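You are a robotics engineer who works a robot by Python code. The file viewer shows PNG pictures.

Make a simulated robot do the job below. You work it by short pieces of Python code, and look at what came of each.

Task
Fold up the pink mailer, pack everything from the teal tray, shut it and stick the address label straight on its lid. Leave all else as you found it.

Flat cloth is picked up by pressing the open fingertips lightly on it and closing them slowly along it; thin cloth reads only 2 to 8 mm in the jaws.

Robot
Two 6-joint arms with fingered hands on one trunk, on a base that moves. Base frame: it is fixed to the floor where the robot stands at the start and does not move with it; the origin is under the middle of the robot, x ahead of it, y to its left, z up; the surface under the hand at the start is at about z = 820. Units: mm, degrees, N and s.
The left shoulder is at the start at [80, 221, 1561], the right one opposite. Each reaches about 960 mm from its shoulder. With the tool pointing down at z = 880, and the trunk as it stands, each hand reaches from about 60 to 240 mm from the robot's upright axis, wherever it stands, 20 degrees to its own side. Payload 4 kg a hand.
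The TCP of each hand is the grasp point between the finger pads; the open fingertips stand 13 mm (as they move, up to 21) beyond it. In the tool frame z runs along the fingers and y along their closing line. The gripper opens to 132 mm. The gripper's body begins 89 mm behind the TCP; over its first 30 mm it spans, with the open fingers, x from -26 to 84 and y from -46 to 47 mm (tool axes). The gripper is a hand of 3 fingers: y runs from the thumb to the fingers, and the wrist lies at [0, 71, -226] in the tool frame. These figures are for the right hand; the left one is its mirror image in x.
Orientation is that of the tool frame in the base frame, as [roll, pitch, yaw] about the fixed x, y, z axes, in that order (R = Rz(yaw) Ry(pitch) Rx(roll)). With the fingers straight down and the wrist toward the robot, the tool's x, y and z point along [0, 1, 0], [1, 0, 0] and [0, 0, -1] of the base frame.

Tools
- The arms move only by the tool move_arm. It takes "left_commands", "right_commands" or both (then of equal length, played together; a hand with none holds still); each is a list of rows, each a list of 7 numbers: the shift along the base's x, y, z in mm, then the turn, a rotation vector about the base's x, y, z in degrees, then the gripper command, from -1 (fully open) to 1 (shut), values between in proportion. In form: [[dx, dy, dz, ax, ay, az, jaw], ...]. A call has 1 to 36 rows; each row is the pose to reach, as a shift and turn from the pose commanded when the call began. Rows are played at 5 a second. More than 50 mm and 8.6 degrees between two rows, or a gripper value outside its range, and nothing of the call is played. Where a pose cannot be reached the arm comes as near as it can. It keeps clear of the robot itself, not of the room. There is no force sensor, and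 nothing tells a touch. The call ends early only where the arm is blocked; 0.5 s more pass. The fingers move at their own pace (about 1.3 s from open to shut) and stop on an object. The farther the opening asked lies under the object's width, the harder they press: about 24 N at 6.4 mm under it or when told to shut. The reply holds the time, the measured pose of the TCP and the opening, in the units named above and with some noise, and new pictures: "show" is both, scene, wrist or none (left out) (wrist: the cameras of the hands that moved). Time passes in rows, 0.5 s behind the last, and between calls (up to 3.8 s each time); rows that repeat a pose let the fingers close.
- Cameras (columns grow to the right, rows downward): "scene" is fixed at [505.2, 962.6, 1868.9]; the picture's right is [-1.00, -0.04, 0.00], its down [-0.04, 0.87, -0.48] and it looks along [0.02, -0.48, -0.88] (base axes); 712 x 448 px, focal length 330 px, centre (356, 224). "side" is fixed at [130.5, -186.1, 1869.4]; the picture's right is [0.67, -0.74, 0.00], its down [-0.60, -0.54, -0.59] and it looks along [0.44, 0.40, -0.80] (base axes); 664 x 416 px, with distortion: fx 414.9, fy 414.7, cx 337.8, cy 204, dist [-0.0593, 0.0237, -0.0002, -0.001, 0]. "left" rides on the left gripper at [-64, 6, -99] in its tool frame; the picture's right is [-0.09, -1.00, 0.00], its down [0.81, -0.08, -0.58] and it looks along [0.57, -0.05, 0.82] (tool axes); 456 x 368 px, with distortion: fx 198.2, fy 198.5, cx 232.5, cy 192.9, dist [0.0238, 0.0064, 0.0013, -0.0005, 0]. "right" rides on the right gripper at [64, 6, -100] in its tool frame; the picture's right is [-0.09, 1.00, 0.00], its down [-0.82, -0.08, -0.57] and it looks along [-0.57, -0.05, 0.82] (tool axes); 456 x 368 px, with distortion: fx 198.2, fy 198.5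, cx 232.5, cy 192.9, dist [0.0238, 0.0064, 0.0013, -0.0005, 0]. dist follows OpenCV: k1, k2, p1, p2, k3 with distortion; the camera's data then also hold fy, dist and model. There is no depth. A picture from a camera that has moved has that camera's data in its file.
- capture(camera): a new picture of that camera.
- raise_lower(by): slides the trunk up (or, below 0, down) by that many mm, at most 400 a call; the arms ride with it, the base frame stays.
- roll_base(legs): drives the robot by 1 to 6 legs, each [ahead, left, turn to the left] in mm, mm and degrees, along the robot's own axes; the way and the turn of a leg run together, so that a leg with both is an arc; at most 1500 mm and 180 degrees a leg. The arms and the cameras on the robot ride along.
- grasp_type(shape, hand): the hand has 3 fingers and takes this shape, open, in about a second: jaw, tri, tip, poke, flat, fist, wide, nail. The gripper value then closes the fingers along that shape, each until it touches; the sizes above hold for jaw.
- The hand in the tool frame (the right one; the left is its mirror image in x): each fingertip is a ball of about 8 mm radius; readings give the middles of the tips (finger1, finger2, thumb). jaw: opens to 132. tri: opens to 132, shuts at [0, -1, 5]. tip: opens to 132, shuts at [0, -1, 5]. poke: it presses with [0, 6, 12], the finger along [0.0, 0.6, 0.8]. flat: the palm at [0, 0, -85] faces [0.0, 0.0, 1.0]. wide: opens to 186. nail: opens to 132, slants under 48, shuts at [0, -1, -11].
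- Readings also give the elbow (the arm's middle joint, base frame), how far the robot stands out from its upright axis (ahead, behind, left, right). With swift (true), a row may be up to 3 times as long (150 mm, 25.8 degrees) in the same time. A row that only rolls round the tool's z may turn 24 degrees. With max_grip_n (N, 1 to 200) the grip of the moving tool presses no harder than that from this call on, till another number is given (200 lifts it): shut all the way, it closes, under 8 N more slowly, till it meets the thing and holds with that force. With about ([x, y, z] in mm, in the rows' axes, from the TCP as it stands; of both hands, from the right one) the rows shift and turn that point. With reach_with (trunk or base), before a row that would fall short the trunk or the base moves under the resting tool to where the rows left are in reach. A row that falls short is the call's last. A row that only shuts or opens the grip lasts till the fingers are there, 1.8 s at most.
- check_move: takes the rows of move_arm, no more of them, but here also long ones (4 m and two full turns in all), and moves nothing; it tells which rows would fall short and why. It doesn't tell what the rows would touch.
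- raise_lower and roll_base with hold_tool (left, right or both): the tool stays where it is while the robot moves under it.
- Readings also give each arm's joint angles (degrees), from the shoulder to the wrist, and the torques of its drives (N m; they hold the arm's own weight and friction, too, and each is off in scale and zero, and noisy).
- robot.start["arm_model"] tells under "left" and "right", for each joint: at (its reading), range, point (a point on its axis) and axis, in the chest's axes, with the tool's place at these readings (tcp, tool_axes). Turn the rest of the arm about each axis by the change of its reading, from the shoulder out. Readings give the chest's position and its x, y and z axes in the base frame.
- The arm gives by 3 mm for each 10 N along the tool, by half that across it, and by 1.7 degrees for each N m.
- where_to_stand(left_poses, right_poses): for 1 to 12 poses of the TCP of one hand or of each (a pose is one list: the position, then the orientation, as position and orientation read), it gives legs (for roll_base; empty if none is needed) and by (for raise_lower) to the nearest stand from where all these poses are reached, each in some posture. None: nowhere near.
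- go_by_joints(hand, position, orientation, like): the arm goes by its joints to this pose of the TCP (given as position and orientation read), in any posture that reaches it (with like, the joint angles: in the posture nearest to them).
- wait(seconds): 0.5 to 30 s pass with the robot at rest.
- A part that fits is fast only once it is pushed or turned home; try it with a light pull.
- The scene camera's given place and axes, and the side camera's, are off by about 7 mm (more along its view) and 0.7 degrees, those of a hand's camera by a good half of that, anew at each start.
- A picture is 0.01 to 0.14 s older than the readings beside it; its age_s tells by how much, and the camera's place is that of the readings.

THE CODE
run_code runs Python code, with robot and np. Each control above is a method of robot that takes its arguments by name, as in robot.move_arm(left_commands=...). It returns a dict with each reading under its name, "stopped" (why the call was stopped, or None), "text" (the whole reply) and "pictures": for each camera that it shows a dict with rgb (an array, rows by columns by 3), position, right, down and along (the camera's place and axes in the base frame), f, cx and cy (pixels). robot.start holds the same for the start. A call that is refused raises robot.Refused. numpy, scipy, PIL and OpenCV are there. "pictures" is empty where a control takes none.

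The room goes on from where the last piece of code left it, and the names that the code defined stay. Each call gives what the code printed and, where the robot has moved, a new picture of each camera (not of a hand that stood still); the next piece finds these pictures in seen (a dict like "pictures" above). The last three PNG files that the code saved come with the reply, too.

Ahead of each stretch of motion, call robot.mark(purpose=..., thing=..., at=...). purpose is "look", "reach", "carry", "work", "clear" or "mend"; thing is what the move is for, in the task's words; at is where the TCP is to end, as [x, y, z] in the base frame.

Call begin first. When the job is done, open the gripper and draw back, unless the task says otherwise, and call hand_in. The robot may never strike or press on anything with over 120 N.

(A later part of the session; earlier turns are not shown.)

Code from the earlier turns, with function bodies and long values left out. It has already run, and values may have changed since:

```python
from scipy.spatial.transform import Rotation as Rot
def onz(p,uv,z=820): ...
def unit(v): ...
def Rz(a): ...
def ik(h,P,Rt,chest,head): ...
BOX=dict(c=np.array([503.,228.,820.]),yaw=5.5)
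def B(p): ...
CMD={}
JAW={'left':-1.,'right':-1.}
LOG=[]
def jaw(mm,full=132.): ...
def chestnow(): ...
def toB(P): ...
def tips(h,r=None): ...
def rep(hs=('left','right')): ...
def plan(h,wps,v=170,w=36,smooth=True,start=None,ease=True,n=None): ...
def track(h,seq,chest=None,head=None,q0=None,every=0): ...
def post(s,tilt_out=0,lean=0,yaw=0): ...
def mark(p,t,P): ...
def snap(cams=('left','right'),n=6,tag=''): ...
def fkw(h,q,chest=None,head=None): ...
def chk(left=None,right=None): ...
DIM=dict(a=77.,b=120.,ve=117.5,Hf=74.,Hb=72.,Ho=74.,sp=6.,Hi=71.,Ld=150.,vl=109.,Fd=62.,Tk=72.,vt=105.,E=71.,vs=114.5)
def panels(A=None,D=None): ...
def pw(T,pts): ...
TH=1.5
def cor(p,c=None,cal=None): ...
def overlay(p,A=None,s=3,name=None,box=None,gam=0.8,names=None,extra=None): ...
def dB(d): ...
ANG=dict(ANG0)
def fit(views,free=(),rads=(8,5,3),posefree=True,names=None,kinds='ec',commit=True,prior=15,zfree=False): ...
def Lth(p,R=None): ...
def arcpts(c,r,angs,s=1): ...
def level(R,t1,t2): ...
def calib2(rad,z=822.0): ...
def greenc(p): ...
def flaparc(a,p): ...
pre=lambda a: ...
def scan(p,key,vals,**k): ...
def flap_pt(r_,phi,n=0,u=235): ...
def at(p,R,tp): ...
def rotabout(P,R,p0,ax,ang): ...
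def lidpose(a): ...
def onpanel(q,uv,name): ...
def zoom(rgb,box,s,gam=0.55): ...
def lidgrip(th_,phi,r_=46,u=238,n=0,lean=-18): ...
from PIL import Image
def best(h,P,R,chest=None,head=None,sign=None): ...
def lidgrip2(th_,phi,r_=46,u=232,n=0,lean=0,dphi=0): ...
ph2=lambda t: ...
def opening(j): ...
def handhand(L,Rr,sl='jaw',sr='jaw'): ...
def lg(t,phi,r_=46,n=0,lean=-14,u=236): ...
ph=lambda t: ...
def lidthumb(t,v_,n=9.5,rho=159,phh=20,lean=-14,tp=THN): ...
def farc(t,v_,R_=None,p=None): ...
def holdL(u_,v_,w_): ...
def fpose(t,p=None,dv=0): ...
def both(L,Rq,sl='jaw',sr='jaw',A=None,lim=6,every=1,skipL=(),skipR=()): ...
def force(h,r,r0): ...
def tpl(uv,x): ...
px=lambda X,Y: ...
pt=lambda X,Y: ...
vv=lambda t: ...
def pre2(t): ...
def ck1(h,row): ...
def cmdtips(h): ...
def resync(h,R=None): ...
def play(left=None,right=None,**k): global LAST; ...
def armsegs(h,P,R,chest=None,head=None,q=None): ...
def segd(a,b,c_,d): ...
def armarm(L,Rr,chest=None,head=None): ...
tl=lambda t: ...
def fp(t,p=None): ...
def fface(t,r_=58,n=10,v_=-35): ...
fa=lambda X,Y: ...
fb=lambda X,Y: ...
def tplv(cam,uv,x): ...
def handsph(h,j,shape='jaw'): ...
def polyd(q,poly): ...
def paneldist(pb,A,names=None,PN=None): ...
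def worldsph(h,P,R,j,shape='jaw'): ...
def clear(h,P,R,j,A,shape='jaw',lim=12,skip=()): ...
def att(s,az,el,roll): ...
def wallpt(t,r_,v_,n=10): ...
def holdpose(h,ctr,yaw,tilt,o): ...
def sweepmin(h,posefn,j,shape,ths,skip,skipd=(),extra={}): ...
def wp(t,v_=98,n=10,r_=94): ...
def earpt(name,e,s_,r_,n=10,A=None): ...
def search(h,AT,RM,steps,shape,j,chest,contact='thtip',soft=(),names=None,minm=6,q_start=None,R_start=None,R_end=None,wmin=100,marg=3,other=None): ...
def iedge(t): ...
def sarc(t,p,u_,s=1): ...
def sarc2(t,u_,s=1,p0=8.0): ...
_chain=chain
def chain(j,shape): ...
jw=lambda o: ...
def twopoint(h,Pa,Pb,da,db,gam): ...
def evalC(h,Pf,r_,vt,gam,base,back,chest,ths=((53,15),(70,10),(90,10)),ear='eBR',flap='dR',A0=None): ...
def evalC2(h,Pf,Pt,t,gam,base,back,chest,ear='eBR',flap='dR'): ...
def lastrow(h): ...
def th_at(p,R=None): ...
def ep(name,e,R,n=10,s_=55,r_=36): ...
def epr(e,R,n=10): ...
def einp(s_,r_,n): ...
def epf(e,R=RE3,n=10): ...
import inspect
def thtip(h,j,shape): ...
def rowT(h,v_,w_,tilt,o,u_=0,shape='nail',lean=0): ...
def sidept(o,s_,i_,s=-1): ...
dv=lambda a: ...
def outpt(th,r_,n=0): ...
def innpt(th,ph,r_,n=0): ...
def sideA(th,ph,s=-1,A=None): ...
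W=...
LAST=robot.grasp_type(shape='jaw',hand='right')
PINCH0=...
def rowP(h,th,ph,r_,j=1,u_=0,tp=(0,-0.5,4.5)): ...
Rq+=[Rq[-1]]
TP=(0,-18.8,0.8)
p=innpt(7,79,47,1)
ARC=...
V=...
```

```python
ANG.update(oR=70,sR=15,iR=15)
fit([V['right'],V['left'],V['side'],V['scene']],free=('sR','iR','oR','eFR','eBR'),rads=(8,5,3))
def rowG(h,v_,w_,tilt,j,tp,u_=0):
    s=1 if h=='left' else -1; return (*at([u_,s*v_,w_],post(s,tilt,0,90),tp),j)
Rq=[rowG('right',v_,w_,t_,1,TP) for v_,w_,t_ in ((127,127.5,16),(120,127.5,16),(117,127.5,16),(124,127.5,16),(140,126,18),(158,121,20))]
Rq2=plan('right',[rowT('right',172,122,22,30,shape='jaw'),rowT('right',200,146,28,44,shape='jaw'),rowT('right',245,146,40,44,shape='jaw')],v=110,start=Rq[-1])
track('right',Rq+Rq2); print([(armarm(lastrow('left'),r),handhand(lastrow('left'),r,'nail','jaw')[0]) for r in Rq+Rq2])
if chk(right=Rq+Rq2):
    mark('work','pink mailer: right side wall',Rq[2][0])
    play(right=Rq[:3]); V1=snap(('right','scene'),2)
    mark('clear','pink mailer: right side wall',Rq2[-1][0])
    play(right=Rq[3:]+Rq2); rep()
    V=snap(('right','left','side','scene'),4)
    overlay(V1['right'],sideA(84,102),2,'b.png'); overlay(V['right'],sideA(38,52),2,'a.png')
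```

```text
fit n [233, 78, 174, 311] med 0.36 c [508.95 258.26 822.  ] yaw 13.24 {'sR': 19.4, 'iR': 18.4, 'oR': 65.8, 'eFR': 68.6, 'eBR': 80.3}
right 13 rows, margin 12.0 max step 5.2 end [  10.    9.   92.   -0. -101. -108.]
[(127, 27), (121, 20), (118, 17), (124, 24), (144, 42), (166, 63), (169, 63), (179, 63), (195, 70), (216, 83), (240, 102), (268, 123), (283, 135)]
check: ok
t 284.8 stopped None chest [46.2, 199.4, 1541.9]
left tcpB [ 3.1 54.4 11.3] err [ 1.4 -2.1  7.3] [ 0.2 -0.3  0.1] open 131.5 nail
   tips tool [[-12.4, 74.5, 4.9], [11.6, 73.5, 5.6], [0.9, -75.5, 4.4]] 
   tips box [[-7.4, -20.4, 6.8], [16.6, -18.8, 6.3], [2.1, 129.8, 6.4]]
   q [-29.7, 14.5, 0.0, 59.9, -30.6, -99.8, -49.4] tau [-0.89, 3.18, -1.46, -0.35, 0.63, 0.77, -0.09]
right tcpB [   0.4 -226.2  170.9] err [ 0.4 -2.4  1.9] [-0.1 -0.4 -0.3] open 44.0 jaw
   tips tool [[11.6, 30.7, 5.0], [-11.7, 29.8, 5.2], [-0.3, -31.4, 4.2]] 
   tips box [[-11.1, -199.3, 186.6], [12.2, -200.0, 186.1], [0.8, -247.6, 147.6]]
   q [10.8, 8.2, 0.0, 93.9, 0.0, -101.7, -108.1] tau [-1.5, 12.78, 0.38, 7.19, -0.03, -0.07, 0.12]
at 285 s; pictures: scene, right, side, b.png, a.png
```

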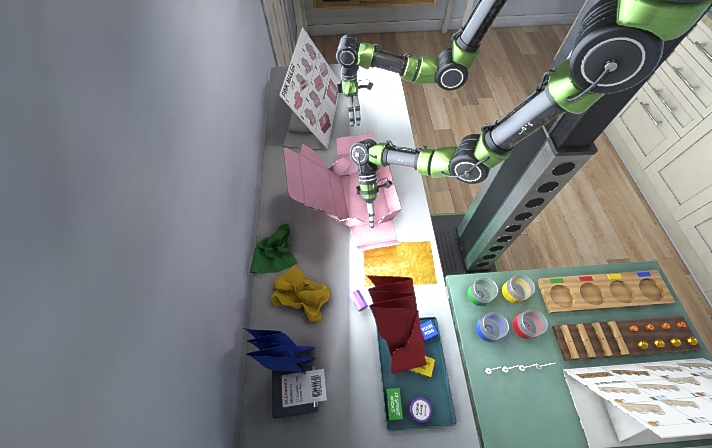

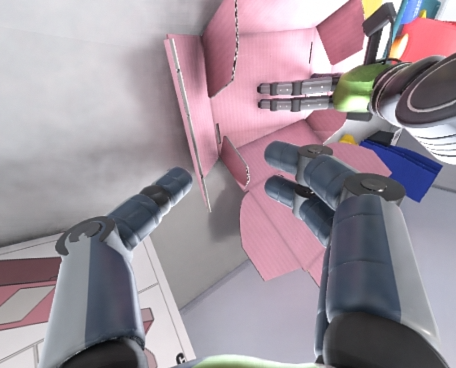

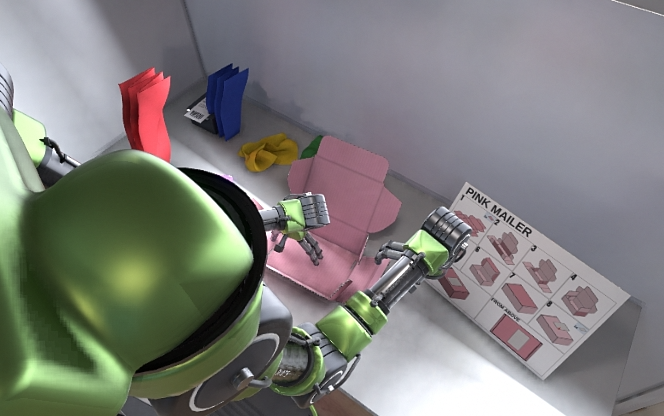

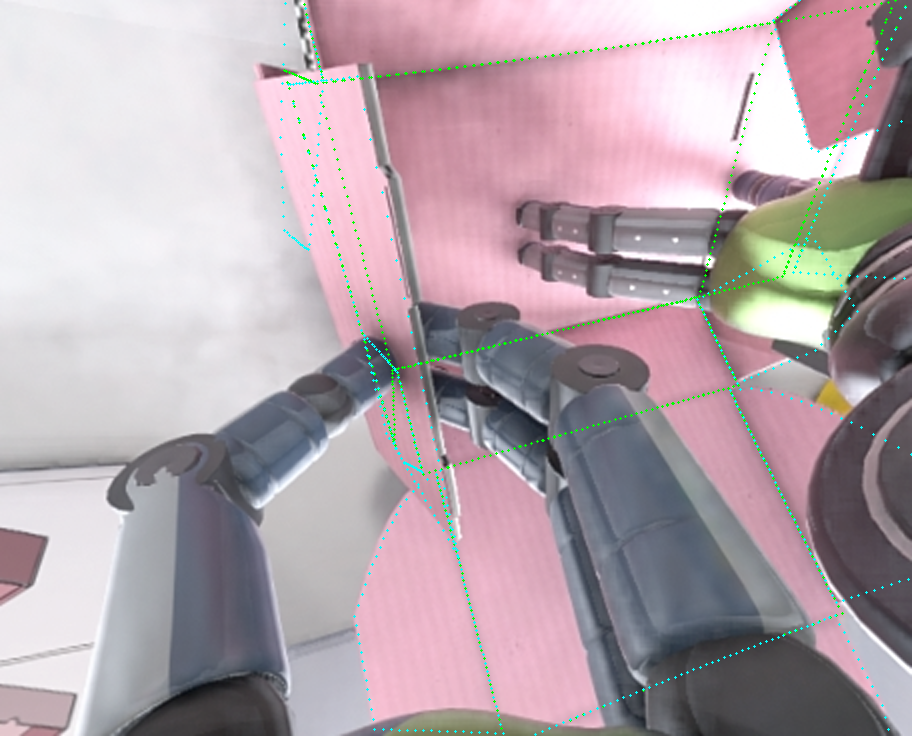

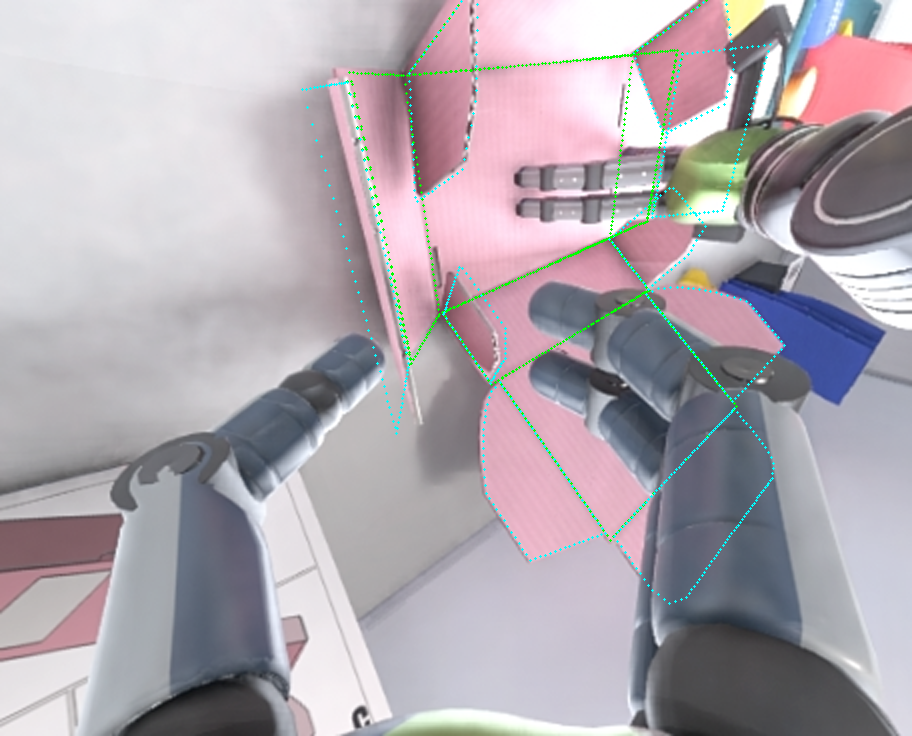

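```python
ANG.update(oR=33,sR=18,iR=17)
fit([V['right'],V['left'],V['side'],V['scene']],free=('sR','iR','oR','eFR','eBR','F','Bk','eFL','eBL','sL','iL','dL'),rads=(8,5,3))
overlay(V['right'],ANG,2,'a.png'); overlay(V['left'],ANG,2,'b.png',gam=1.2)
Image.fromarray(zoom(V['right']['rgb'],(356,0,456,110),7,0.9)).save('c.png')
for n in ('eFL','eBL','eFR','eBR','iL','dL'):
    T,poly,_=panels(ANG)[n]; print(n,np.round(pw(T,poly)+[0,0,TH]).tolist())
```

```text
fit n [218, 74, 262, 331] med 0.26 c [509.05 258.06 822.  ] yaw 13.09 {'sR': 19.2, 'iR': 16.5, 'oR': 31.7, 'eFR': 67.3, 'eBR': 72.6, 'F': 66.1, 'Bk': 50.4, 'eFL': 65.9, 'eBL': 86.2, 'sL': -2.7, 'iL': 56.8, 'dL': 55.5}
eFL [[-78.0, 117.0, 3.0], [-20.0, 145.0, 29.0], [-18.0, 147.0, 33.0], [-38.0, 147.0, 78.0], [-65.0, 136.0, 80.0], [-106.0, 117.0, 67.0]]
eBL [[78.0, 117.0, 3.0], [25.0, 122.0, 47.0], [24.0, 122.0, 51.0], [56.0, 122.0, 89.0], [83.0, 120.0, 83.0], [122.0, 117.0, 56.0]]
eFR [[-78.0, -117.0, 3.0], [-19.0, -144.0, 29.0], [-18.0, -145.0, 33.0], [-38.0, -145.0, 78.0], [-64.0, -135.0, 81.0], [-106.0, -117.0, 67.0]]
eBR [[78.0, -117.0, 3.0], [27.0, -138.0, 45.0], [27.0, -139.0, 49.0], [58.0, -139.0, 87.0], [85.0, -131.0, 82.0], [122.0, -117.0, 56.0]]
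iL [[-73.0, 201.0, 1.0], [-70.0, 243.0, 59.0], [70.0, 243.0, 59.0], [73.0, 201.0, 1.0]]
dL [[124.0, 109.0, 59.0], [118.0, 116.0, 67.0], [116.0, 124.0, 82.0], [116.0, 132.0, 101.0], [118.0, 139.0, 120.0], [123.0, 145.0, 141.0], [157.0, 145.0, 183.0], [212.0, 109.0, 168.0]]
at 285 s; pictures: a.png, b.png, c.png
```

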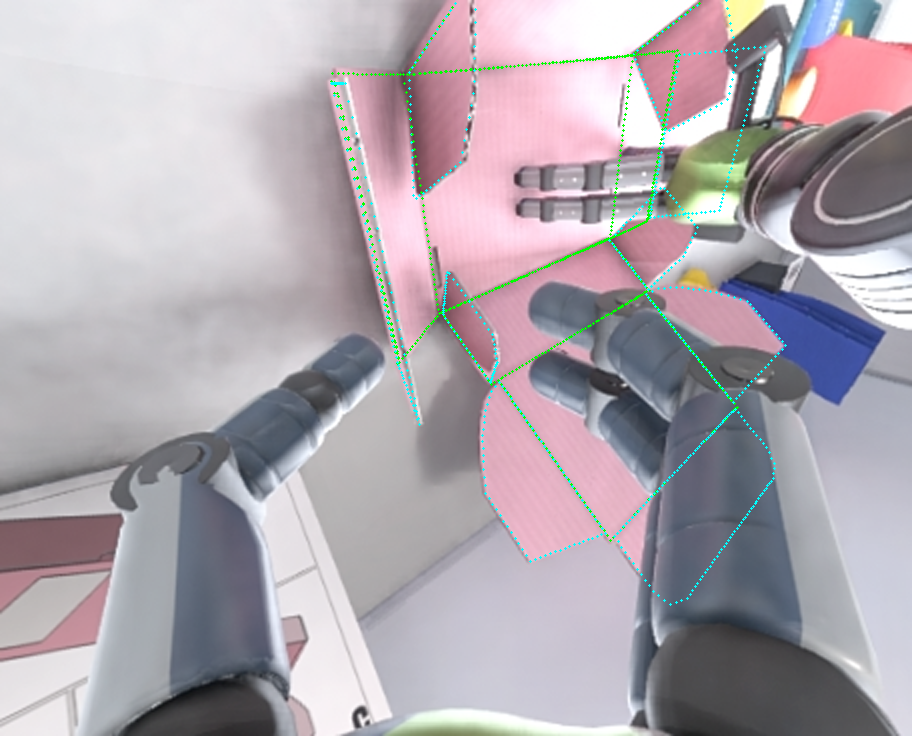

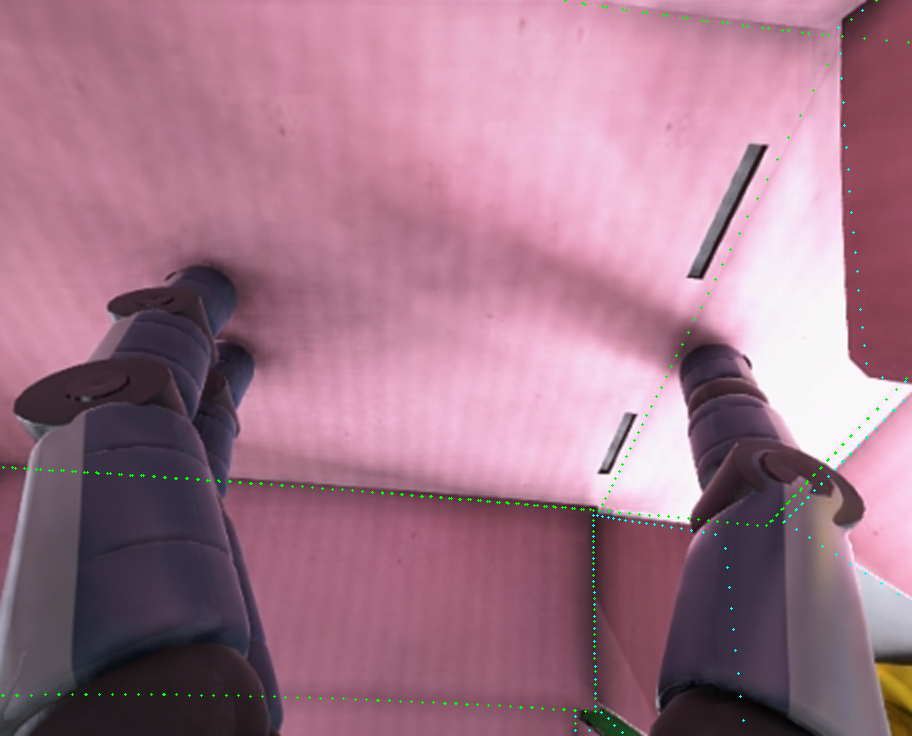

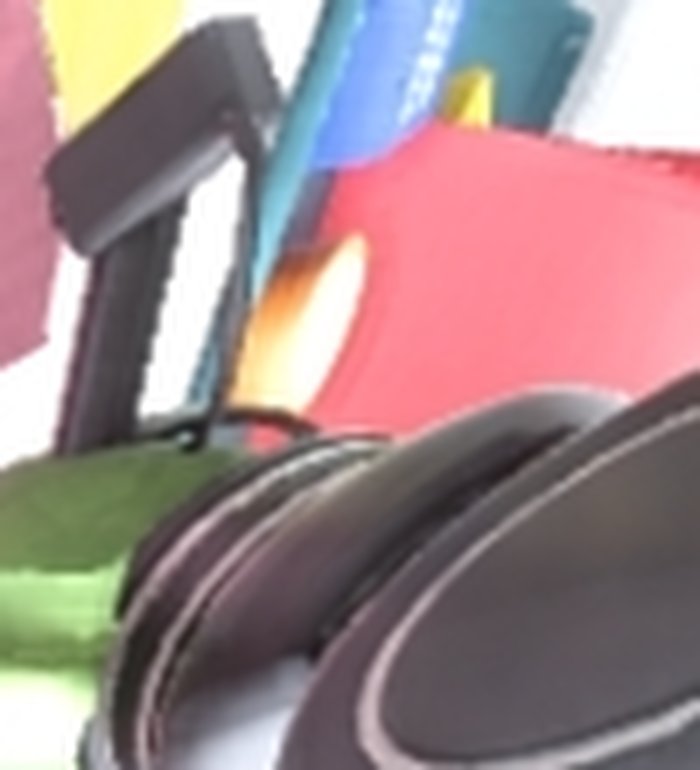

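```python
ANG.update(eFL=70,eBL=75,sL=27,iL=27)
def digs(h,o,shape='wide',back=0):
    j=jw(o) if shape=='wide' else jaw(o); F,T=chain(j,shape); return F,T
for o in (178,150,120,90,70): print(o,np.round(digs('left',o)[0],1).tolist())
UP={**ANG,'F':90,'Bk':90,'eFL':72,'eBL':75}
for roll in (90,-90):
  for el in (5,10,20,30):
    for az in (-15,0,15):
        R=att(1,az,el,roll); P,Rw=at([0,108,80+(12 if False else 0)],R,[0,0,0])
        s=ik('left',P,Rw,*chestnow())
        print(roll,el,az,[(round(m),np.round(q[[0,1,3,4,5,6]]).astype(int).tolist()) for m,q in s],'|',clear('left',P,Rw,jw(70),UP,'wide',10,skip=('eFL','eBL')))
```

```text
178 [[33.0, -92.0], [67.1, -61.1], [88.2, -32.0], [96.6, -10.0]]
150 [[33.0, -92.0], [61.7, -56.1], [77.9, -23.9], [82.6, -0.9]]
120 [[33.0, -92.0], [55.7, -52.0], [66.6, -17.7], [67.7, 5.8]]
90 [[33.0, -92.0], [49.5, -49.1], [55.2, -13.5], [52.8, 9.9]]
70 [[33.0, -92.0], [45.3, -47.7], [47.5, -11.7], [42.8, 11.3]]
90 5 -15 [(8, [21, 20, 21, 96, -80, 128]), (8, [21, 20, 21, -84, 80, -52])] | cam/iL:-16 th1/dL:-5 neck/iL:-2 body/iL:1 cam/table:3 cam/sL:6 th2/dL:8
90 5 0 [(33, [22, 4, 46, 104, -68, 135]), (33, [22, 4, 46, -76, 68, -45])] | cam/iL:-14 neck/iL:0 th1/dL:1 body/iL:1 th2/dL:2 cam/table:3 cam/sL:7
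90 5 15 [(44, [20, -6, 57, -63, 55, -49]), (41, [20, -6, 57, 117, -55, 131])] | cam/iL:-19 neck/iL:-2 body/iL:1 cam/table:3 cam/sL:4 th2/dL:5 cam/oL:10 th1/dL:10
90 10 -15 [(26, [21, 12, 39, 91, -76, 135]), (26, [21, 12, 39, -89, 76, -45])] | cam/iL:-18 th1/dL:-7 th2/dL:8
90 10 0 [(42, [22, 0, 55, -81, 64, -42]), (34, [22, 0, 55, 99, -64, 138])] | cam/iL:-16 th1/dL:-1 th2/dL:1
90 10 15 [(51, [19, -9, 64, -68, 50, -46]), (38, [19, -9, 64, 112, -50, 134])] | cam/iL:-17 th2/dL:4 th1/dL:8
90 20 -15 [(44, [20, 5, 57, -97, 70, -38]), (30, [20, 5, 57, 83, -70, 142])] | cam/iL:-13 th1/dL:-8 th0/dL:8 th2/dL:9
90 20 0 [(55, [20, -5, 68, -91, 57, -35]), (27, [20, -5, 68, 89, -57, 145])] | cam/iL:-15 th1/dL:-3 th2/dL:0
90 20 15 [(53, [17, -13, 76, -82, 41, -37]), (29, [17, -13, 76, 98, -41, 143])] | cam/iL:-10 th2/dL:3 th1/dL:5
90 30 -15 [(50, [17, 0, 70, -106, 65, -33]), (25, [17, 0, 70, 74, -65, 147])] | th1/dL:-10 cam/iL:-2 th0/dL:4 th2/dL:9
90 30 0 [(58, [17, -8, 78, -103, 51, -28]), (20, [17, -8, 78, 77, -51, 152])] | th1/dL:-6 cam/iL:-4 th2/dL:0 th0/dL:10
90 30 15 [(50, [13, -16, 85, -100, 33, -24]), (16, [13, -16, 85, 80, -33, 156])] | cam/iL:0 th2/dL:1 th1/dL:2
-90 5 -15 [] | f11/dL:-9 neck/iL:-2 body/iL:1 f21/dL:5 f12/dL:9
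-90 5 0 [] | f11/dL:-7 f12/dL:-1 neck/iL:0 body/iL:1 f22/dL:10
-90 5 15 [] | f12/dL:-3 neck/iL:-2 body/iL:1 f11/dL:1
-90 10 -15 [] | f11/dL:-8 f21/dL:3 f10/dL:9 f12/dL:10
-90 10 0 [] | f11/dL:-7 f12/dL:0 f21/dL:9 f22/dL:9
-90 10 15 [(3, [20, 18, 30, 57, -112, -45]), (3, [20, 18, 30, -123, 112, 135])] | f12/dL:-4 f11/dL:-1
-90 20 -15 [] | f11/dL:-11 f21/dL:-2 f10/dL:4 f22/dL:8
-90 20 0 [(-1, [16, 24, 29, 43, -116, -42]), (-1, [16, 24, 29, -137, 116, 138])] | f11/dL:-11 f12/dL:2 f21/dL:6 f22/dL:7 f10/dL:10
-90 20 15 [(2, [19, 10, 51, 55, -113, -29]), (2, [19, 10, 51, -125, 113, 151])] | f11/dL:-5 f12/dL:-5
-90 30 -15 [(-3, [10, 29, 28, 30, -118, -43]), (-3, [10, 29, 28, -150, 118, 137])] | f11/dL:-9 f21/dL:-6 cam/dL:-3 f10/dL:-2 f22/dL:6
-90 30 0 [(-4, [14, 16, 49, 42, -119, -28]), (-4, [14, 16, 49, -138, 119, 152])] | f11/dL:-9 f10/dL:3 f21/dL:3 f12/dL:4 f22/dL:5 cam/dL:7
-90 30 15 [(2, [16, 6, 62, 52, -113, -17]), (2, [16, 6, 62, -128, 113, 163])] | f11/dL:-8 f12/dL:-4 f10/dL:9
at 285 s; pictures: none, as the robot has not moved
```

```python
def earedge(name,wall,e):
    A={**ANG,name:e,('Bk' if name[1]=='B' else 'F'):wall}; T,poly,_=panels(A)[name]; poly=np.array(poly,float)
    pts=pw(T,np.c_[poly,-np.ones(len(poly))])+[0,0,TH]; return pts,T
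def digitpts(h,P,R,j,shape,dig):
    F,T=chain(j,shape); sx=1 if h=='right' else -1; x={'f1':12*sx,'f2':-12*sx,'th':0}[dig]; C=T if dig=='th' else F
    pts=np.c_[np.full(4,x),C]; out=[];rr=[]
    for a,b,ra,rb in zip(pts,pts[1:],(13,11.5,9.5),(11.5,9.5,8)):
        for s in np.linspace(0,1,24,endpoint=False): out.append(a+(b-a)*s); rr.append(ra+(rb-ra)*s)
    out.append(pts[-1]); rr.append(8)
    W_=np.array(out)@R.T+P; return (W_-BOX['c'])@Rz(BOX['yaw']),np.array(rr)
def eargap(name,wall,e,D,rr):
    pts,T=earedge(name,wall,e); E=np.concatenate([a+(b-a)*np.linspace(0,1,40)[:,None] for a,b in zip(pts[2:],pts[3:])])
    d=np.linalg.norm(E[:,None]-D[None],axis=-1)-rr[None]; i,k=np.unravel_index(d.argmin(),d.shape)
    return d.min(),E[i],unit(E[i]-D[k]),T,len(D)-1-k
def earcontact(name,e,P,R,j,dig,w0):
    D,rr=digitpts('left',P,R,j,'wide',dig)
    for wall in np.arange(w0,100,0.5):
        g_,p,n,T,k=eargap(name,wall,e,D,rr)
        if g_>-0.01 and n[2]<0: break
    sg=1 if name[1]=='B' else -1; r_=p-[sg*DIM['a'],0,TH]; lever=sg*(r_[2]*-n[0]+r_[0]*n[2]); loc=(p-[0,0,TH]-T[:3,3])@T[:3,:3]
    return dict(wall=float(wall),gap=round(g_,1),s=round(abs(loc[1])-DIM['ve']),lever=round(lever),side=round(float(n@T[:3,2]),2),n=np.round(n,2).tolist(),fromtip=int(k))
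def h2pose(ub,wb,uf,wf,vt=103,el=8,az=0):
    """thumb tip over (ub,wb), lower finger tip over (uf,wf)"""
    D=np.hypot(ub-uf,wb-wf); o=np.sqrt(D*D-144)-17; j=jw(o); F,T=chain(j,'wide')
    th=np.array([0,*T[-1]]); f=np.array([-12,*F[-1]])
    from scipy.optimize import brentq
    roll=brentq(lambda ro:(att(1,az,el,ro)@(th-f))[2]-(wb-wf),50,130)
    R=att(1,az,el,roll); P,Rw=at([(ub+uf)/2,vt,(wb+wf)/2],R,(th+f)/2); return P,Rw,j,roll,o
for wall in (50,60,70,80,90):
    print(wall,[np.round(earedge(n,wall,e)[0][[5,4,3]]).tolist() for n,e in (('eBL',75),)])
for args in ((104,82,-88,84),(96,81,-84,84),(84,82,-76,83),(70,82,-66,82),(57,80,-55,80),(45,77,-45,77),(43,75,-43,75)):
    P,R,j,roll,o=h2pose(*args)
    print(args,'o',round(o),'roll',round(roll,1),np.round(toB(P)))
    print('    B',earcontact('eBL',75,P,R,j,'th',50.5)); print('    F',earcontact('eFL',70,P,R,j,'f1',66))
    print('    ',clear('left',P,R,j,{**ANG,'Bk':earcontact('eBL',75,P,R,j,'th',50.5)['wall'],'F':earcontact('eFL',70,P,R,j,'f1',66)['wall']},'wide',6,skip=('eFL','eBL')))
```

```text
50 [[[122.0, 118.0, 56.0], [85.0, 130.0, 82.0], [58.0, 137.0, 88.0]]]
60 [[[112.0, 118.0, 63.0], [71.0, 130.0, 82.0], [43.0, 137.0, 83.0]]]
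70 [[[101.0, 118.0, 68.0], [57.0, 130.0, 80.0], [30.0, 137.0, 76.0]]]
80 [[[89.0, 118.0, 71.0], [44.0, 130.0, 75.0], [18.0, 137.0, 67.0]]]
90 [[[77.0, 118.0, 72.0], [31.0, 130.0, 68.0], [7.0, 137.0, 56.0]]]
(104, 82, -88, 84) o 175 roll 85.8 [ 8. 94. 88.]
    B {'wall': 53.5, 'gap': -0.0, 's': 42, 'lever': 42, 'side': 0.32, 'n': [-0.61, -0.32, -0.73], 'fromtip': 30}
    F {'wall': 67.5, 'gap': 0.1, 's': 39, 'lever': 36, 'side': 0.2, 'n': [0.38, -0.21, -0.9], 'fromtip': 31}
     cam/iL:-6 th2/dL:5
(96, 81, -84, 84) o 163 roll 85.2 [ 7. 98. 88.]
    B {'wall': 60.0, 'gap': 0.1, 's': 34, 'lever': 31, 'side': 0.11, 'n': [-0.48, -0.12, -0.87], 'fromtip': 26}
    F {'wall': 68.0, 'gap': 0.1, 's': 39, 'lever': 34, 'side': 0.15, 'n': [0.35, -0.16, -0.92], 'fromtip': 30}
     cam/iL:-9 th2/dL:3
(84, 82, -76, 83) o 143 roll 85.3 [  4. 103.  89.]
    B {'wall': 66.0, 'gap': 0.2, 's': 33, 'lever': 24, 'side': 0.05, 'n': [-0.3, -0.08, -0.95], 'fromtip': 25}
    F {'wall': 71.5, 'gap': 0.2, 's': 36, 'lever': 30, 'side': 0.06, 'n': [0.26, -0.09, -0.96], 'fromtip': 28}
     cam/iL:-13 th2/dL:4
(70, 82, -66, 82) o 118 roll 84.9 [  3. 108.  89.]
    B {'wall': 72.5, 'gap': 0.0, 's': 34, 'lever': 27, 'side': -0.08, 'n': [-0.23, 0.07, -0.97], 'fromtip': 24}
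    F {'wall': 75.5, 'gap': 0.2, 's': 36, 'lever': 30, 'side': -0.01, 'n': [0.2, -0.0, -0.98], 'fromtip': 27}
     cam/iL:-17 th2/dL:5
(57, 80, -55, 80) o 94 roll 83.8 [  2. 111.  87.]
    B {'wall': 81.5, 'gap': 0.2, 's': 30, 'lever': 19, 'side': -0.11, 'n': [0.0, 0.07, -1.0], 'fromtip': 23}
    F {'wall': 80.5, 'gap': 0.0, 's': 36, 'lever': 28, 'side': -0.02, 'n': [0.08, -0.01, -1.0], 'fromtip': 27}
     cam/iL:-18 th2/dL:3 th1/dL:6
(45, 77, -45, 77) o 72 roll 82.2 [  1. 113.  84.]
    B {'wall': 89.5, 'gap': 0.0, 's': 29, 'lever': 20, 'side': -0.09, 'n': [0.1, 0.07, -0.99], 'fromtip': 23}
    F {'wall': 87.0, 'gap': 0.2, 's': 34, 'lever': 26, 'side': -0.12, 'n': [-0.03, 0.1, -1.0], 'fromtip': 26}
     cam/iL:-15 th2/dL:2 th1/dL:4
(43, 75, -43, 75) o 68 roll 81.8 [  1. 113.  82.]
    B {'wall': 95.5, 'gap': 0.1, 's': 23, 'lever': 18, 'side': -0.03, 'n': [0.15, 0.01, -0.99], 'fromtip': 22}
    F {'wall': 91.5, 'gap': 0.1, 's': 29, 'lever': 23, 'side': -0.11, 'n': [-0.09, 0.09, -0.99], 'fromtip': 25}
     cam/iL:-13 th2/dL:-3 th1/dL:2
at 285 s; pictures: none, as the robot has not moved
```

```python
def eardigit(name,wall,e,s_,off=9.6):
    A={**ANG,name:e,('Bk' if name[1]=='B' else 'F'):wall}; T=panels(A)[name][0]; sg=1 if name[1]=='B' else -1
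    r_=71-4*s_/47+off; return pw(T,[[sg*(DIM['a']+r_),DIM['ve']+s_+0.8,-1]])[0]+[0,0,TH]
H2=[]
for bk,f,sb,sf in ((50,66,35,32),(57,69,36,33),(64,72,37,34),(71,76,38,36),(78,80,39,37),(84,85,39,38),(90,90,39,39)):
    b_=eardigit('eBL',bk,75,sb); f_=eardigit('eFL',f,70,sf)
    P,R,j,roll,o=h2pose(b_[0],b_[2],f_[0],f_[2]); H2.append((P,R,j))
    cb=earcontact('eBL',75,P,R,j,'th',45); cf=earcontact('eFL',70,P,R,j,'f1',60)
    print(bk,f,np.round(b_),np.round(f_),'o',round(o),'roll',round(roll,1),'|',[cb[k] for k in ('wall','s','lever','side')],[cf[k] for k in ('wall','s','lever','side')])
PRE=(H2[0][0]+dB([0,12,55]),H2[0][1])
qn=np.array(LAST['left_joint angles']); 
def qsol(h,P,R,sign):
    return [q for m,q in ik(h,P,R,*chestnow()) if np.sign(q[5])==sign][0]
def jline(h,qa,qb,j,shape,A=None,n=13,other=None,so='jaw'):
    for t in np.linspace(0,1,n):
        q=qa+(qb-qa)*t; P,R=fkw(h,q); ot=lastrow('right' if h=='left' else 'left')
        nm,pb,rr=worldsph(h,P,R,j,shape); Wp=pb@Rz(BOX['yaw']).T+BOX['c']
        print('  %.2f'%t,np.round(toB(P)),'maxy %.0f maxx %.0f'%((Wp[:,1]+rr).max(),(Wp[:,0]+rr).max()),clear(h,P,R,j,A or ANG,shape,25)[:110],handhand((P,R,j),ot,shape,so)[0] if h=='left' else '')
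for lift in ((0,60,170),):
    PL=CMD['left'][0]+dB(lift); qa=qsol('left',PL,CMD['left'][1],-1); print('qa',np.round(qa))
    for sg in (1,-1):
        qb=qsol('left',*PRE,sg); print('qb',np.round(qb)); jline('left',qa,qb,-1,'jaw')
```

```text
50 66 [100. 127.  83.] [-81. 129.  85.] o 163 roll 85.5 | [53.5, 42, 35, 0.24] [68.5, 42, 35, 0.13]
57 69 [ 89. 128.  86.] [-75. 130.  85.] o 147 roll 85.9 | [57.0, 46, 44, 0.1] [68.5, 45, 41, 0.05]
64 72 [ 78. 128.  87.] [-70. 130.  85.] o 131 roll 85.9 | [61.0, 47, 39, -0.04] [69.0, 46, 37, 0.05]
71 76 [ 67. 128.  87.] [-62. 131.  85.] o 111 roll 85.4 | [66.0, 47, 32, -0.04] [71.0, 47, 36, 0.03]
78 80 [ 55. 128.  85.] [-56. 131.  84.] o 93 roll 84.3 | [72.0, 47, 38, -0.15] [73.5, 47, 38, -0.09]
84 85 [ 47. 128.  82.] [-47. 131.  82.] o 77 roll 83.0 | [45.0, 72, -37, -0.31] [78.0, 46, 37, -0.07]
90 90 [ 39. 128.  79.] [-40. 132.  79.] o 60 roll 81.0 | [45.0, 72, -35, -0.32] [82.5, 45, 36, -0.08]
qa [ -22.    6.    0.   98.  -39. -121.  -74.]
qb [ 22.  -5.   0.  73. -89.  62. -22.]
  0.00 [  2. 118. 174.] maxy 454 maxx 548  226
  0.08 [ 65. 147. 163.] maxy 498 maxx 576  259
  0.17 [120. 172. 161.] maxy 536 maxx 621  283
  0.25 [166. 191. 167.] maxy 564 maxx 656 f2tip/dL:5 f1tip/dL:5 f22/dL:7 f12/dL:7 f21/dL:13 f11/dL:14 f2tip/lid:25 301
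  0.33 [201. 201. 176.] maxy 582 maxx 679 f12/dL:-9 f11/dL:-9 f2tip/dL:-5 f22/dL:-5 f1tip/dL:-2 f21/dL:6 f2tip/lid:15 f22/lid:20 f10/dL:20 f1tip/lid:20  320
  0.42 [223. 202. 184.] maxy 587 maxx 700 f11/dL:-1 f12/dL:-1 f1tip/dL:7 f2tip/dL:7 f22/dL:8 f2tip/lid:13 f21/dL:14 f2tip/tuck:17 f22/lid:17 f1tip/lid:1 339
  0.50 [232. 194. 188.] maxy 580 maxx 720 f12/dL:-1 f11/dL:0 f1tip/dL:4 f2tip/dL:7 f22/dL:8 f2tip/lid:12 f21/dL:14 f2tip/tuck:15 f1tip/lid:15 f22/lid:17 358
  0.58 [227. 180. 187.] maxy 578 maxx 729 f12/dL:-9 f1tip/dL:-8 f11/dL:-8 f2tip/dL:4 f22/dL:5 f21/dL:7 f1tip/lid:14 f10/dL:18 f2tip/lid:18 f12/lid:19 f2 343
  0.67 [208. 163. 181.] maxy 590 maxx 725 f11/dL:-2 f12/dL:3 f1tip/dL:9 f21/dL:11 f22/dL:16 f10/dL:21 f2tip/dL:22 320
  0.75 [175. 144. 171.] maxy 599 maxx 708 f11/dL:19 f12/dL:22 295
  0.83 [130. 127. 160.] maxy 610 maxx 677 thtip/dL:22 th2/dL:24 277
  0.92 [ 75. 115. 150.] maxy 617 maxx 633 th2/dL:-9 th1/dL:-1 thtip/dL:-1 275
  1.00 [ 11. 110. 144.] maxy 621 maxx 577 cam/iL:17 288
qb [ 22.  -5.   0.  73.  91. -62. 158.]
  0.00 [  2. 118. 174.] maxy 454 maxx 548  226
  0.08 [ 28. 111. 148.] maxy 445 maxx 565  221
  0.17 [ 49. 108. 128.] maxy 439 maxx 600  235
  0.25 [ 66. 114. 111.] maxy 444 maxx 622 thtip/eBL:19 th2/eBL:24 250
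  0.33 [ 74. 127.  94.] maxy 460 maxx 627 f2tip/dL:-6 f22/dL:-4 thtip/eBL:5 f21/dL:5 th2/eBL:8 f1tip/dL:16 f12/dL:18 248
  0.42 [ 72. 143.  77.] maxy 485 maxx 619 f11/dL:-3 f12/dL:0 th2/eBL:13 thtip/eBL:13 f1tip/dL:14 f21/dL:21 th1/eBL:22 f22/dL:22 th2/eFL:23 th1/eFL:23 260
  0.50 [ 59. 157.  58.] maxy 509 maxx 589 thtip/base:22 thtip/table:24 thtip/oL:24 th2/eBL:25 285
  0.58 [ 36. 162.  43.] maxy 532 maxx 566 f22/iL:-8 f2tip/iL:-4 f1tip/iL:1 f12/iL:2 f21/iL:6 f11/iL:18 thtip/base:22 thtip/table:24 303
  0.67 [ 10. 155.  35.] maxy 553 maxx 559 f22/iL:-9 f12/iL:-9 f21/iL:-3 f11/iL:-2 f1tip/iL:3 f2tip/iL:4 f2tip/table:12 f1tip/table:13 f22/table:18 f12/t 292
  0.75 [-12. 138.  40.] maxy 572 maxx 541 f1tip/iL:-7 f12/iL:-5 f1tip/sL:2 f2tip/iL:3 f22/iL:5 f1tip/table:5 f11/iL:5 f2tip/sL:7 f12/sL:7 f1tip/oL:7 f2t 281
  0.83 [-21. 116.  62.] maxy 589 maxx 534 f2tip/eFL:20 f1tip/oL:20 f22/eFL:21 f1tip/table:22 f21/eFL:24 f12/oL:25 270
  0.92 [-13. 102.  98.] maxy 604 maxx 555 f12/eFL:-8 f1tip/eFL:-6 f11/eFL:7 f22/eFL:15 f2tip/eFL:15 cam/iL:16 f1tip/F:19 f21/eFL:22 f12/F:22 f2tip/F:24 273
  1.00 [ 11. 109. 144.] maxy 621 maxx 577 cam/iL:17 288
at 285 s; pictures: none, as the robot has not moved
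```

```python
def h2solve(bk,f,sb,sf,eb=75,ef=70,vt=103,el=8):
    b_=eardigit('eBL',bk,eb,sb)-[0,0,4]; f_=eardigit('eFL',f,ef,sf)-[0,0,4]
    for it in range(6):
        P,R,j,roll,o=h2pose(b_[0],b_[2],f_[0],f_[2],vt,el); info=[]
        for nm,wall,e,dig,pt,s_,sg in (('eBL',bk,eb,'th',b_,sb,1),('eFL',f,ef,'f1',f_,sf,-1)):
            D,rr=digitpts('left',P,R,j,'wide',dig); g_,p,n,T,k=eargap(nm,wall,e,D,rr); loc=(p-[0,0,TH]-T[:3,3])@T[:3,:3]; s=abs(loc[1])-DIM['ve']
            a=np.radians(wall); nr=np.array([sg*np.cos(a),0,np.sin(a)]); tg=np.array([-sg*np.sin(a),0,np.cos(a)])
            pt+=-g_*nr+0.7*(s_-s)*tg; r_=p-[sg*DIM['a'],0,TH]
            info.append((round(g_,1),round(s),round(sg*(r_[2]*-n[0]+r_[0]*n[2])),round(float(n@T[:3,2]),2),int(k)))
    return (P,R,j),o,roll,b_,f_,info
H2SPEC=((50,66,35,32),(57,69,36,33),(64,72,37,34),(71,76,38,36),(78,80,39,37),(84,85,39,38),(90,90,39,39))
H2=[]
for sp_ in H2SPEC:
    r,o,roll,b_,f_,info=h2solve(*sp_); H2.append(r); print(sp_[:2],np.round(b_[[0,2]]),np.round(f_[[0,2]]),'o',round(o),'roll',round(roll,1),info)
def jclear(h,qa,qb,j,shape,A=None,n=17):
    worst=(999,); my=0
    for t in np.linspace(0,1,n):
        P,R=fkw(h,qa+(qb-qa)*t); nm,pb,rr=worldsph(h,P,R,j,shape); D=paneldist(pb,A or ANG); D['table']=pb[:,2]
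        for k,d in D.items():
            i=(d-rr).argmin()
            if (d-rr)[i]<worst[0]: worst=(round((d-rr)[i]),nm[i],k,round(t,2))
        my=max(my,((pb@Rz(BOX['yaw']).T+BOX['c'])[:,1]+rr).max())
    return worst,round(my)
for pa,ta,la in (((10,150,170),15,15),((20,180,190),25,20),((20,170,220),20,25)):
    PA,RA=at(pa,post(1,ta,la,90),[0,0,0]); qa=qsol('left',PA,RA,-1)
    for pb_,az,el in (((0,150,170),0,10),((-10,170,190),10,10),((-10,160,220),10,8)):
        PB,RB=at(pb_,att(1,az,el,85),[0,0,0]); qb=qsol('left',PB,RB,1)
        print(pa,pb_,np.round(qa[[0,1,3,4,5,6]]),np.round(qb[[0,1,3,4,5,6]]),jclear('left',qa,qb,-1,'jaw'))
```

```text
(50, 66) [131.  75.] [-116.   82.] o 219 roll 85.6 [(-2.6, 41, 36, 0.7, 38), (-2.1, 39, 38, 0.66, 41)]
(57, 69) [102.  81.] [-88.  83.] o 172 roll 85.8 [(-0.1, 36, 34, 0.24, 28), (-0.1, 33, 25, 0.16, 29)]
(64, 72) [84. 83.] [-76.  82.] o 143 roll 85.8 [(-0.0, 38, 35, 0.07, 26), (-0.0, 34, 24, 0.0, 27)]
(71, 76) [68. 83.] [-65.  82.] o 115 roll 85.4 [(0.1, 38, 25, -0.06, 25), (0.1, 36, 29, -0.01, 27)]
(78, 80) [54. 82.] [-55.  80.] o 91 roll 84.3 [(0.0, 39, 30, -0.09, 25), (0.0, 38, 30, -0.05, 27)]
(84, 85) [43. 79.] [-43.  78.] o 68 roll 83.1 [(0.0, 39, 31, -0.12, 25), (-0.1, 38, 26, -0.11, 27)]
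(90, 90) [32. 76.] [-32.  74.] o 46 roll 81.1 [(-0.0, 39, 31, -0.03, 26), (0.0, 39, 25, -0.08, 28)]
(10, 150, 170) (0, 150, 170) [ -13.   -7.  112.  -29. -102.  -69.] [ 29.  -7.  81. -96.  69. -15.] ((17, 'f1tip', 'dL', 0.25), 657)
(10, 150, 170) (-10, 170, 190) [ -13.   -7.  112.  -29. -102.  -69.] [ 34. -14.  91. -96.  64. -12.] ((33, 'f1tip', 'dL', 0.25), 658)
(10, 150, 170) (-10, 160, 220) [ -13.   -7.  112.  -29. -102.  -69.] [ 32. -16.  96. -96.  63.  -7.] ((38, 'f1tip', 'dL', 0.25), 649)
(20, 180, 190) (0, 150, 170) [ -2. -10. 118. -19. -94. -73.] [ 29.  -7.  81. -96.  69. -15.] ((28, 'thtip', 'dL', 0.94), 658)
(20, 180, 190) (-10, 170, 190) [ -2. -10. 118. -19. -94. -73.] [ 34. -14.  91. -96.  64. -12.] ((67, 'f1tip', 'dL', 0.19), 673)
(20, 180, 190) (-10, 160, 220) [ -2. -10. 118. -19. -94. -73.] [ 32. -16.  96. -96.  63.  -7.] ((70, 'f2tip', 'dL', 0.12), 668)
(20, 170, 220) (0, 150, 170) [ -9. -11. 123. -27. -97. -68.] [ 29.  -7.  81. -96.  69. -15.] ((27, 'thtip', 'dL', 0.94), 657)
(20, 170, 220) (-10, 170, 190) [ -9. -11. 123. -27. -97. -68.] [ 34. -14.  91. -96.  64. -12.] ((69, 'thtip', 'dL', 0.94), 658)
(20, 170, 220) (-10, 160, 220) [ -9. -11. 123. -27. -97. -68.] [ 32. -16.  96. -96.  63.  -7.] ((80, 'thtip', 'dL', 0.94), 649)
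at 285 s; pictures: none, as the robot has not moved
```

```python
PA,RA=at((15,165,182),post(1,20,18,90),[0,0,0]); PB,RB=at((-8,165,182),att(1,8,10,85),[0,0,0])
qa=qsol('left',PA,RA,-1); qb=qsol('left',PB,RB,1); print(jclear('left',qa,qb,-1,'jaw'),np.round(qa),np.round(qb))
P0,R0_=CMD['left']
L=plan('left',[(P0+dB([0,0,45]),None,None),(*at((3,72,110),post(1,4,4,90),[0,0,0]),None),(PA,RA,None)],v=170)
both(L,None,'nail','jaw',lim=8,skipL=('base','table','oL')); track('left',L,every=3)
if chk(left=L):
    mark('reach','pink mailer: left ears',H2[1][0])
    if play(left=L):
        LAST=robot.go_by_joints(hand='left',position=PB.tolist(),orientation=Rot.from_matrix(RB).as_euler('xyz',degrees=True).tolist(),like=qb.tolist()); LOG.append(LAST)
        CMD['left']=(PB,RB); print(LAST['stopped'])
        LAST=robot.grasp_type(shape='wide',hand='left'); LOG.append(LAST); JAW['left']=-1
        rep(); print(cmdtips('left')-tips('left'))
        V=snap(('right','left','side','scene'),4)
        overlay(V['left'],ANG,2,'a.png'); overlay(V['right'],ANG,2,'b.png')
```

```text
((49, 'f1tip', 'dL', 0.19), 657) [ -8.  -9.   0. 116. -24. -98. -71.] [ 32. -13.   0.  89. -96.  64. -13.]
hand-hand min (140, 'wrist', 'f22') row 0 of 8
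left 0 [ -29.   14.   62.  -31. -101.  -51.] m 14
left 3 [ -27.    5.   90.  -33. -110.  -62.] m 5
left 6 [ -12.   -7.  113.  -26. -101.  -69.] m 14
left 7 [ -8.  -9. 116. -24. -98. -71.] m 17
left 8 rows, margin 4.8 max step 10.4 end [ -8.  -9. 116. -24. -98. -71.]
check: ok
None
t 292.5 stopped None chest [47.4, 200.5, 1541.3]
left tcpB [ -8.3 165.8 180.7] err [-0.3  0.8 -1.3] [ 0. -0. -0.] open 185.3 wide
   tips tool [[-11.8, 102.9, -11.8], [12.4, 101.8, -11.6], [0.6, -102.7, -14.9]] 
   tips box [[-112.5, 163.5, 180.0], [-108.7, 159.6, 203.6], [90.8, 196.0, 175.1]]
   q [32.7, -13.6, 0.0, 89.7, -95.6, 64.9, -13.1] tau [-1.46, 3.53, -1.44, 6.88, 0.98, 0.19, -0.01]
right tcpB [   1.5 -224.7  171.2] err [ 0.9 -1.1  2.2] [-0.3 -0.5 -0.4] open 43.2 jaw
   tips tool [[11.6, 30.7, 5.0], [-11.7, 29.8, 5.2], [0.6, -30.7, 3.6]] 
   tips box [[-10.1, -197.8, 186.8], [13.2, -198.5, 186.3], [0.9, -246.1, 148.9]]
   q [10.7, 8.1, 0.0, 94.2, -0.1, -101.8, -108.0] tau [-0.71, 12.25, 0.22, 7.38, 0.1, -0.16, 0.05]
[[ 1.57  0.21  1.02]
 [ 0.01 -0.85  1.41]
 [-0.13 -1.53  0.89]]
at 293 s; pictures: scene, left, side, a.png, b.png
```

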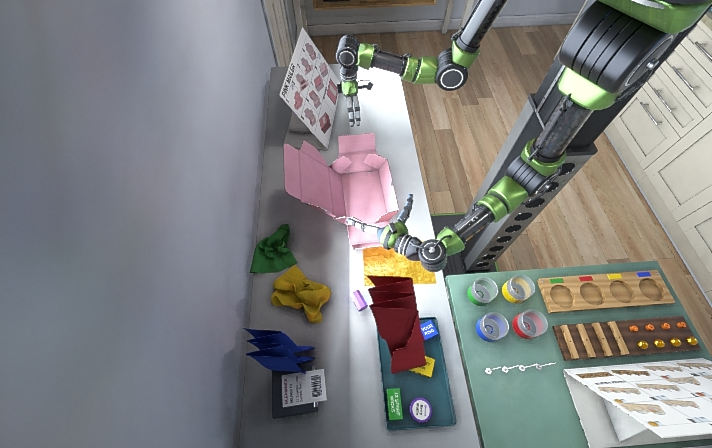

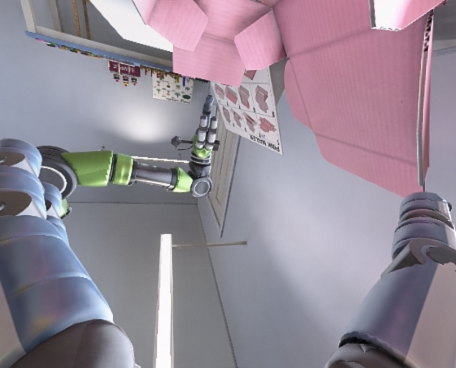

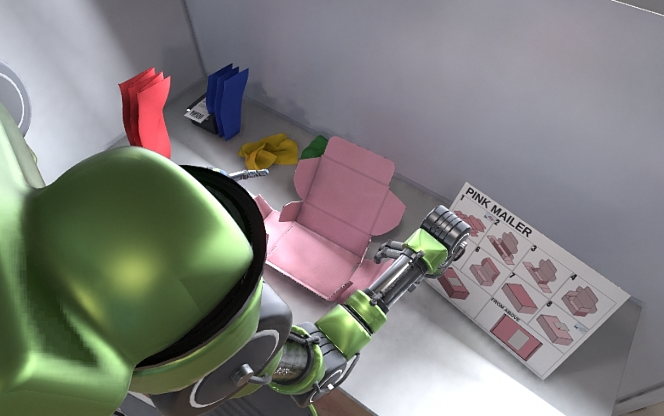

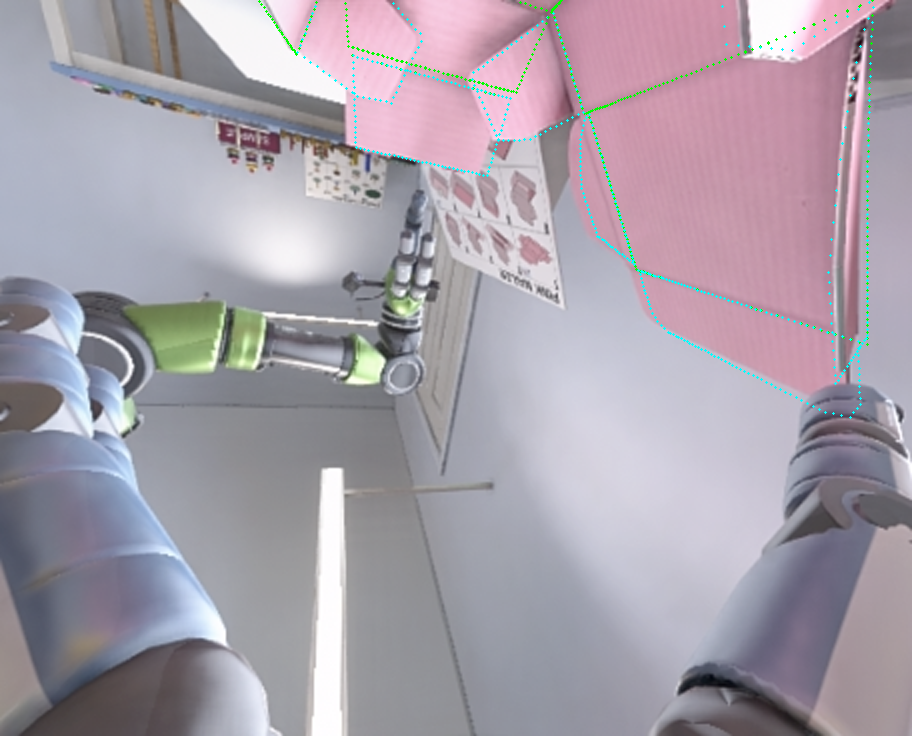

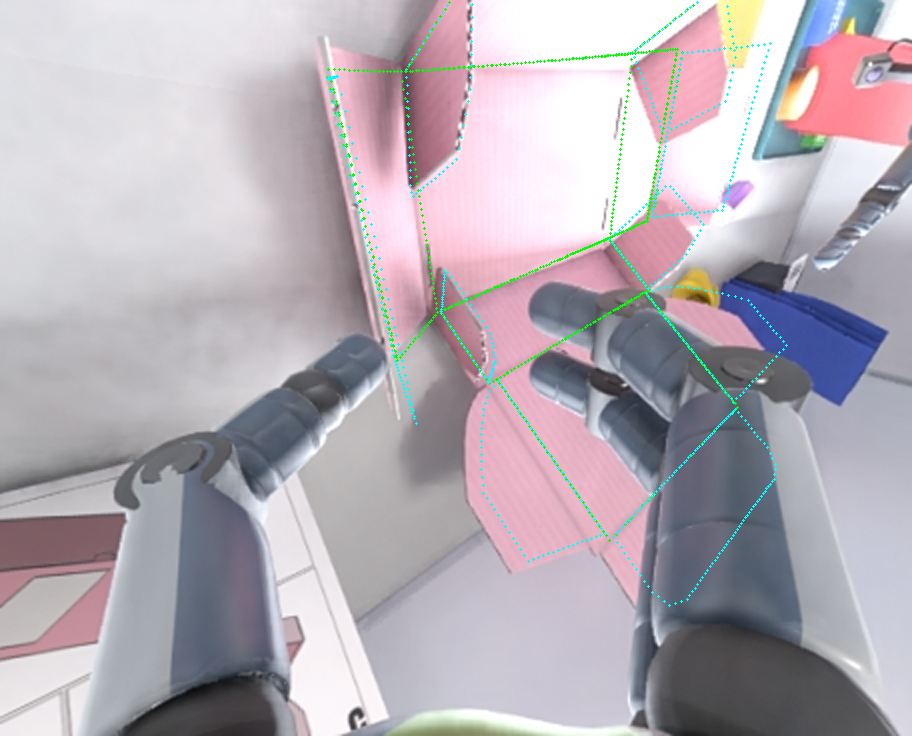

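```python
p=cor(V['right'])
pts={'BL':((603,250),(76.7,117)),'BR':((436,308),(76.7,-117)),'FR':((405,62),(-76.7,-117)),'FL':((631,68),(-76.7,117))}
X=np.array([toB(onz(p,[(uv[0]/2-0.25,uv[1]/2-0.25)],823.5)[0])[:2] for uv,_ in pts.values()]); Y=np.array([y for _,y in pts.values()]); print(np.round(X))
def rigid(X,Y):
    a=X-X.mean(0); b=Y-Y.mean(0); return X.mean(0),np.degrees(np.arctan2((b[:,0]*a[:,1]-b[:,1]*a[:,0]).sum(),(a*b).sum()))
c_,y_=rigid(X,Y); print(c_,y_)
BOX['c']=B([*c_,0]); BOX['yaw']+=y_
fit([V['right'],V['left'],V['side'],V['scene']],free=('sR','iR','oR','eFR','eBR','F','Bk','eFL','eBL','sL','iL','dL','oL','lid'),rads=(8,5,3))
overlay(V['right'],ANG,2,'a.png'); overlay(V['side'],ANG,4,'b.png',box=(240,120,480,330)); overlay(V['scene'],ANG,5,'c.png',box=(270,110,450,300))
```

```text
[[  88.  110.]
 [  73. -120.]
 [ -81. -116.]
 [ -67.  121.]]
[ 3.34 -1.33] -3.384905180302193
fit n [217, 239, 384, 368] med 0.27 c [514.74 253.13 822.  ] yaw 10.08 {'sR': 20.0, 'iR': 15.7, 'oR': 32.9, 'eFR': 68.2, 'eBR': 72.9, 'F': 65.5, 'Bk': 51.9, 'eFL': 69.1, 'eBL': 74.6, 'sL': 28.5, 'iL': 26.3, 'dL': 53.0, 'oL': -3.0, 'lid': -1.6}
at 293 s; pictures: a.png, b.png, c.png
```

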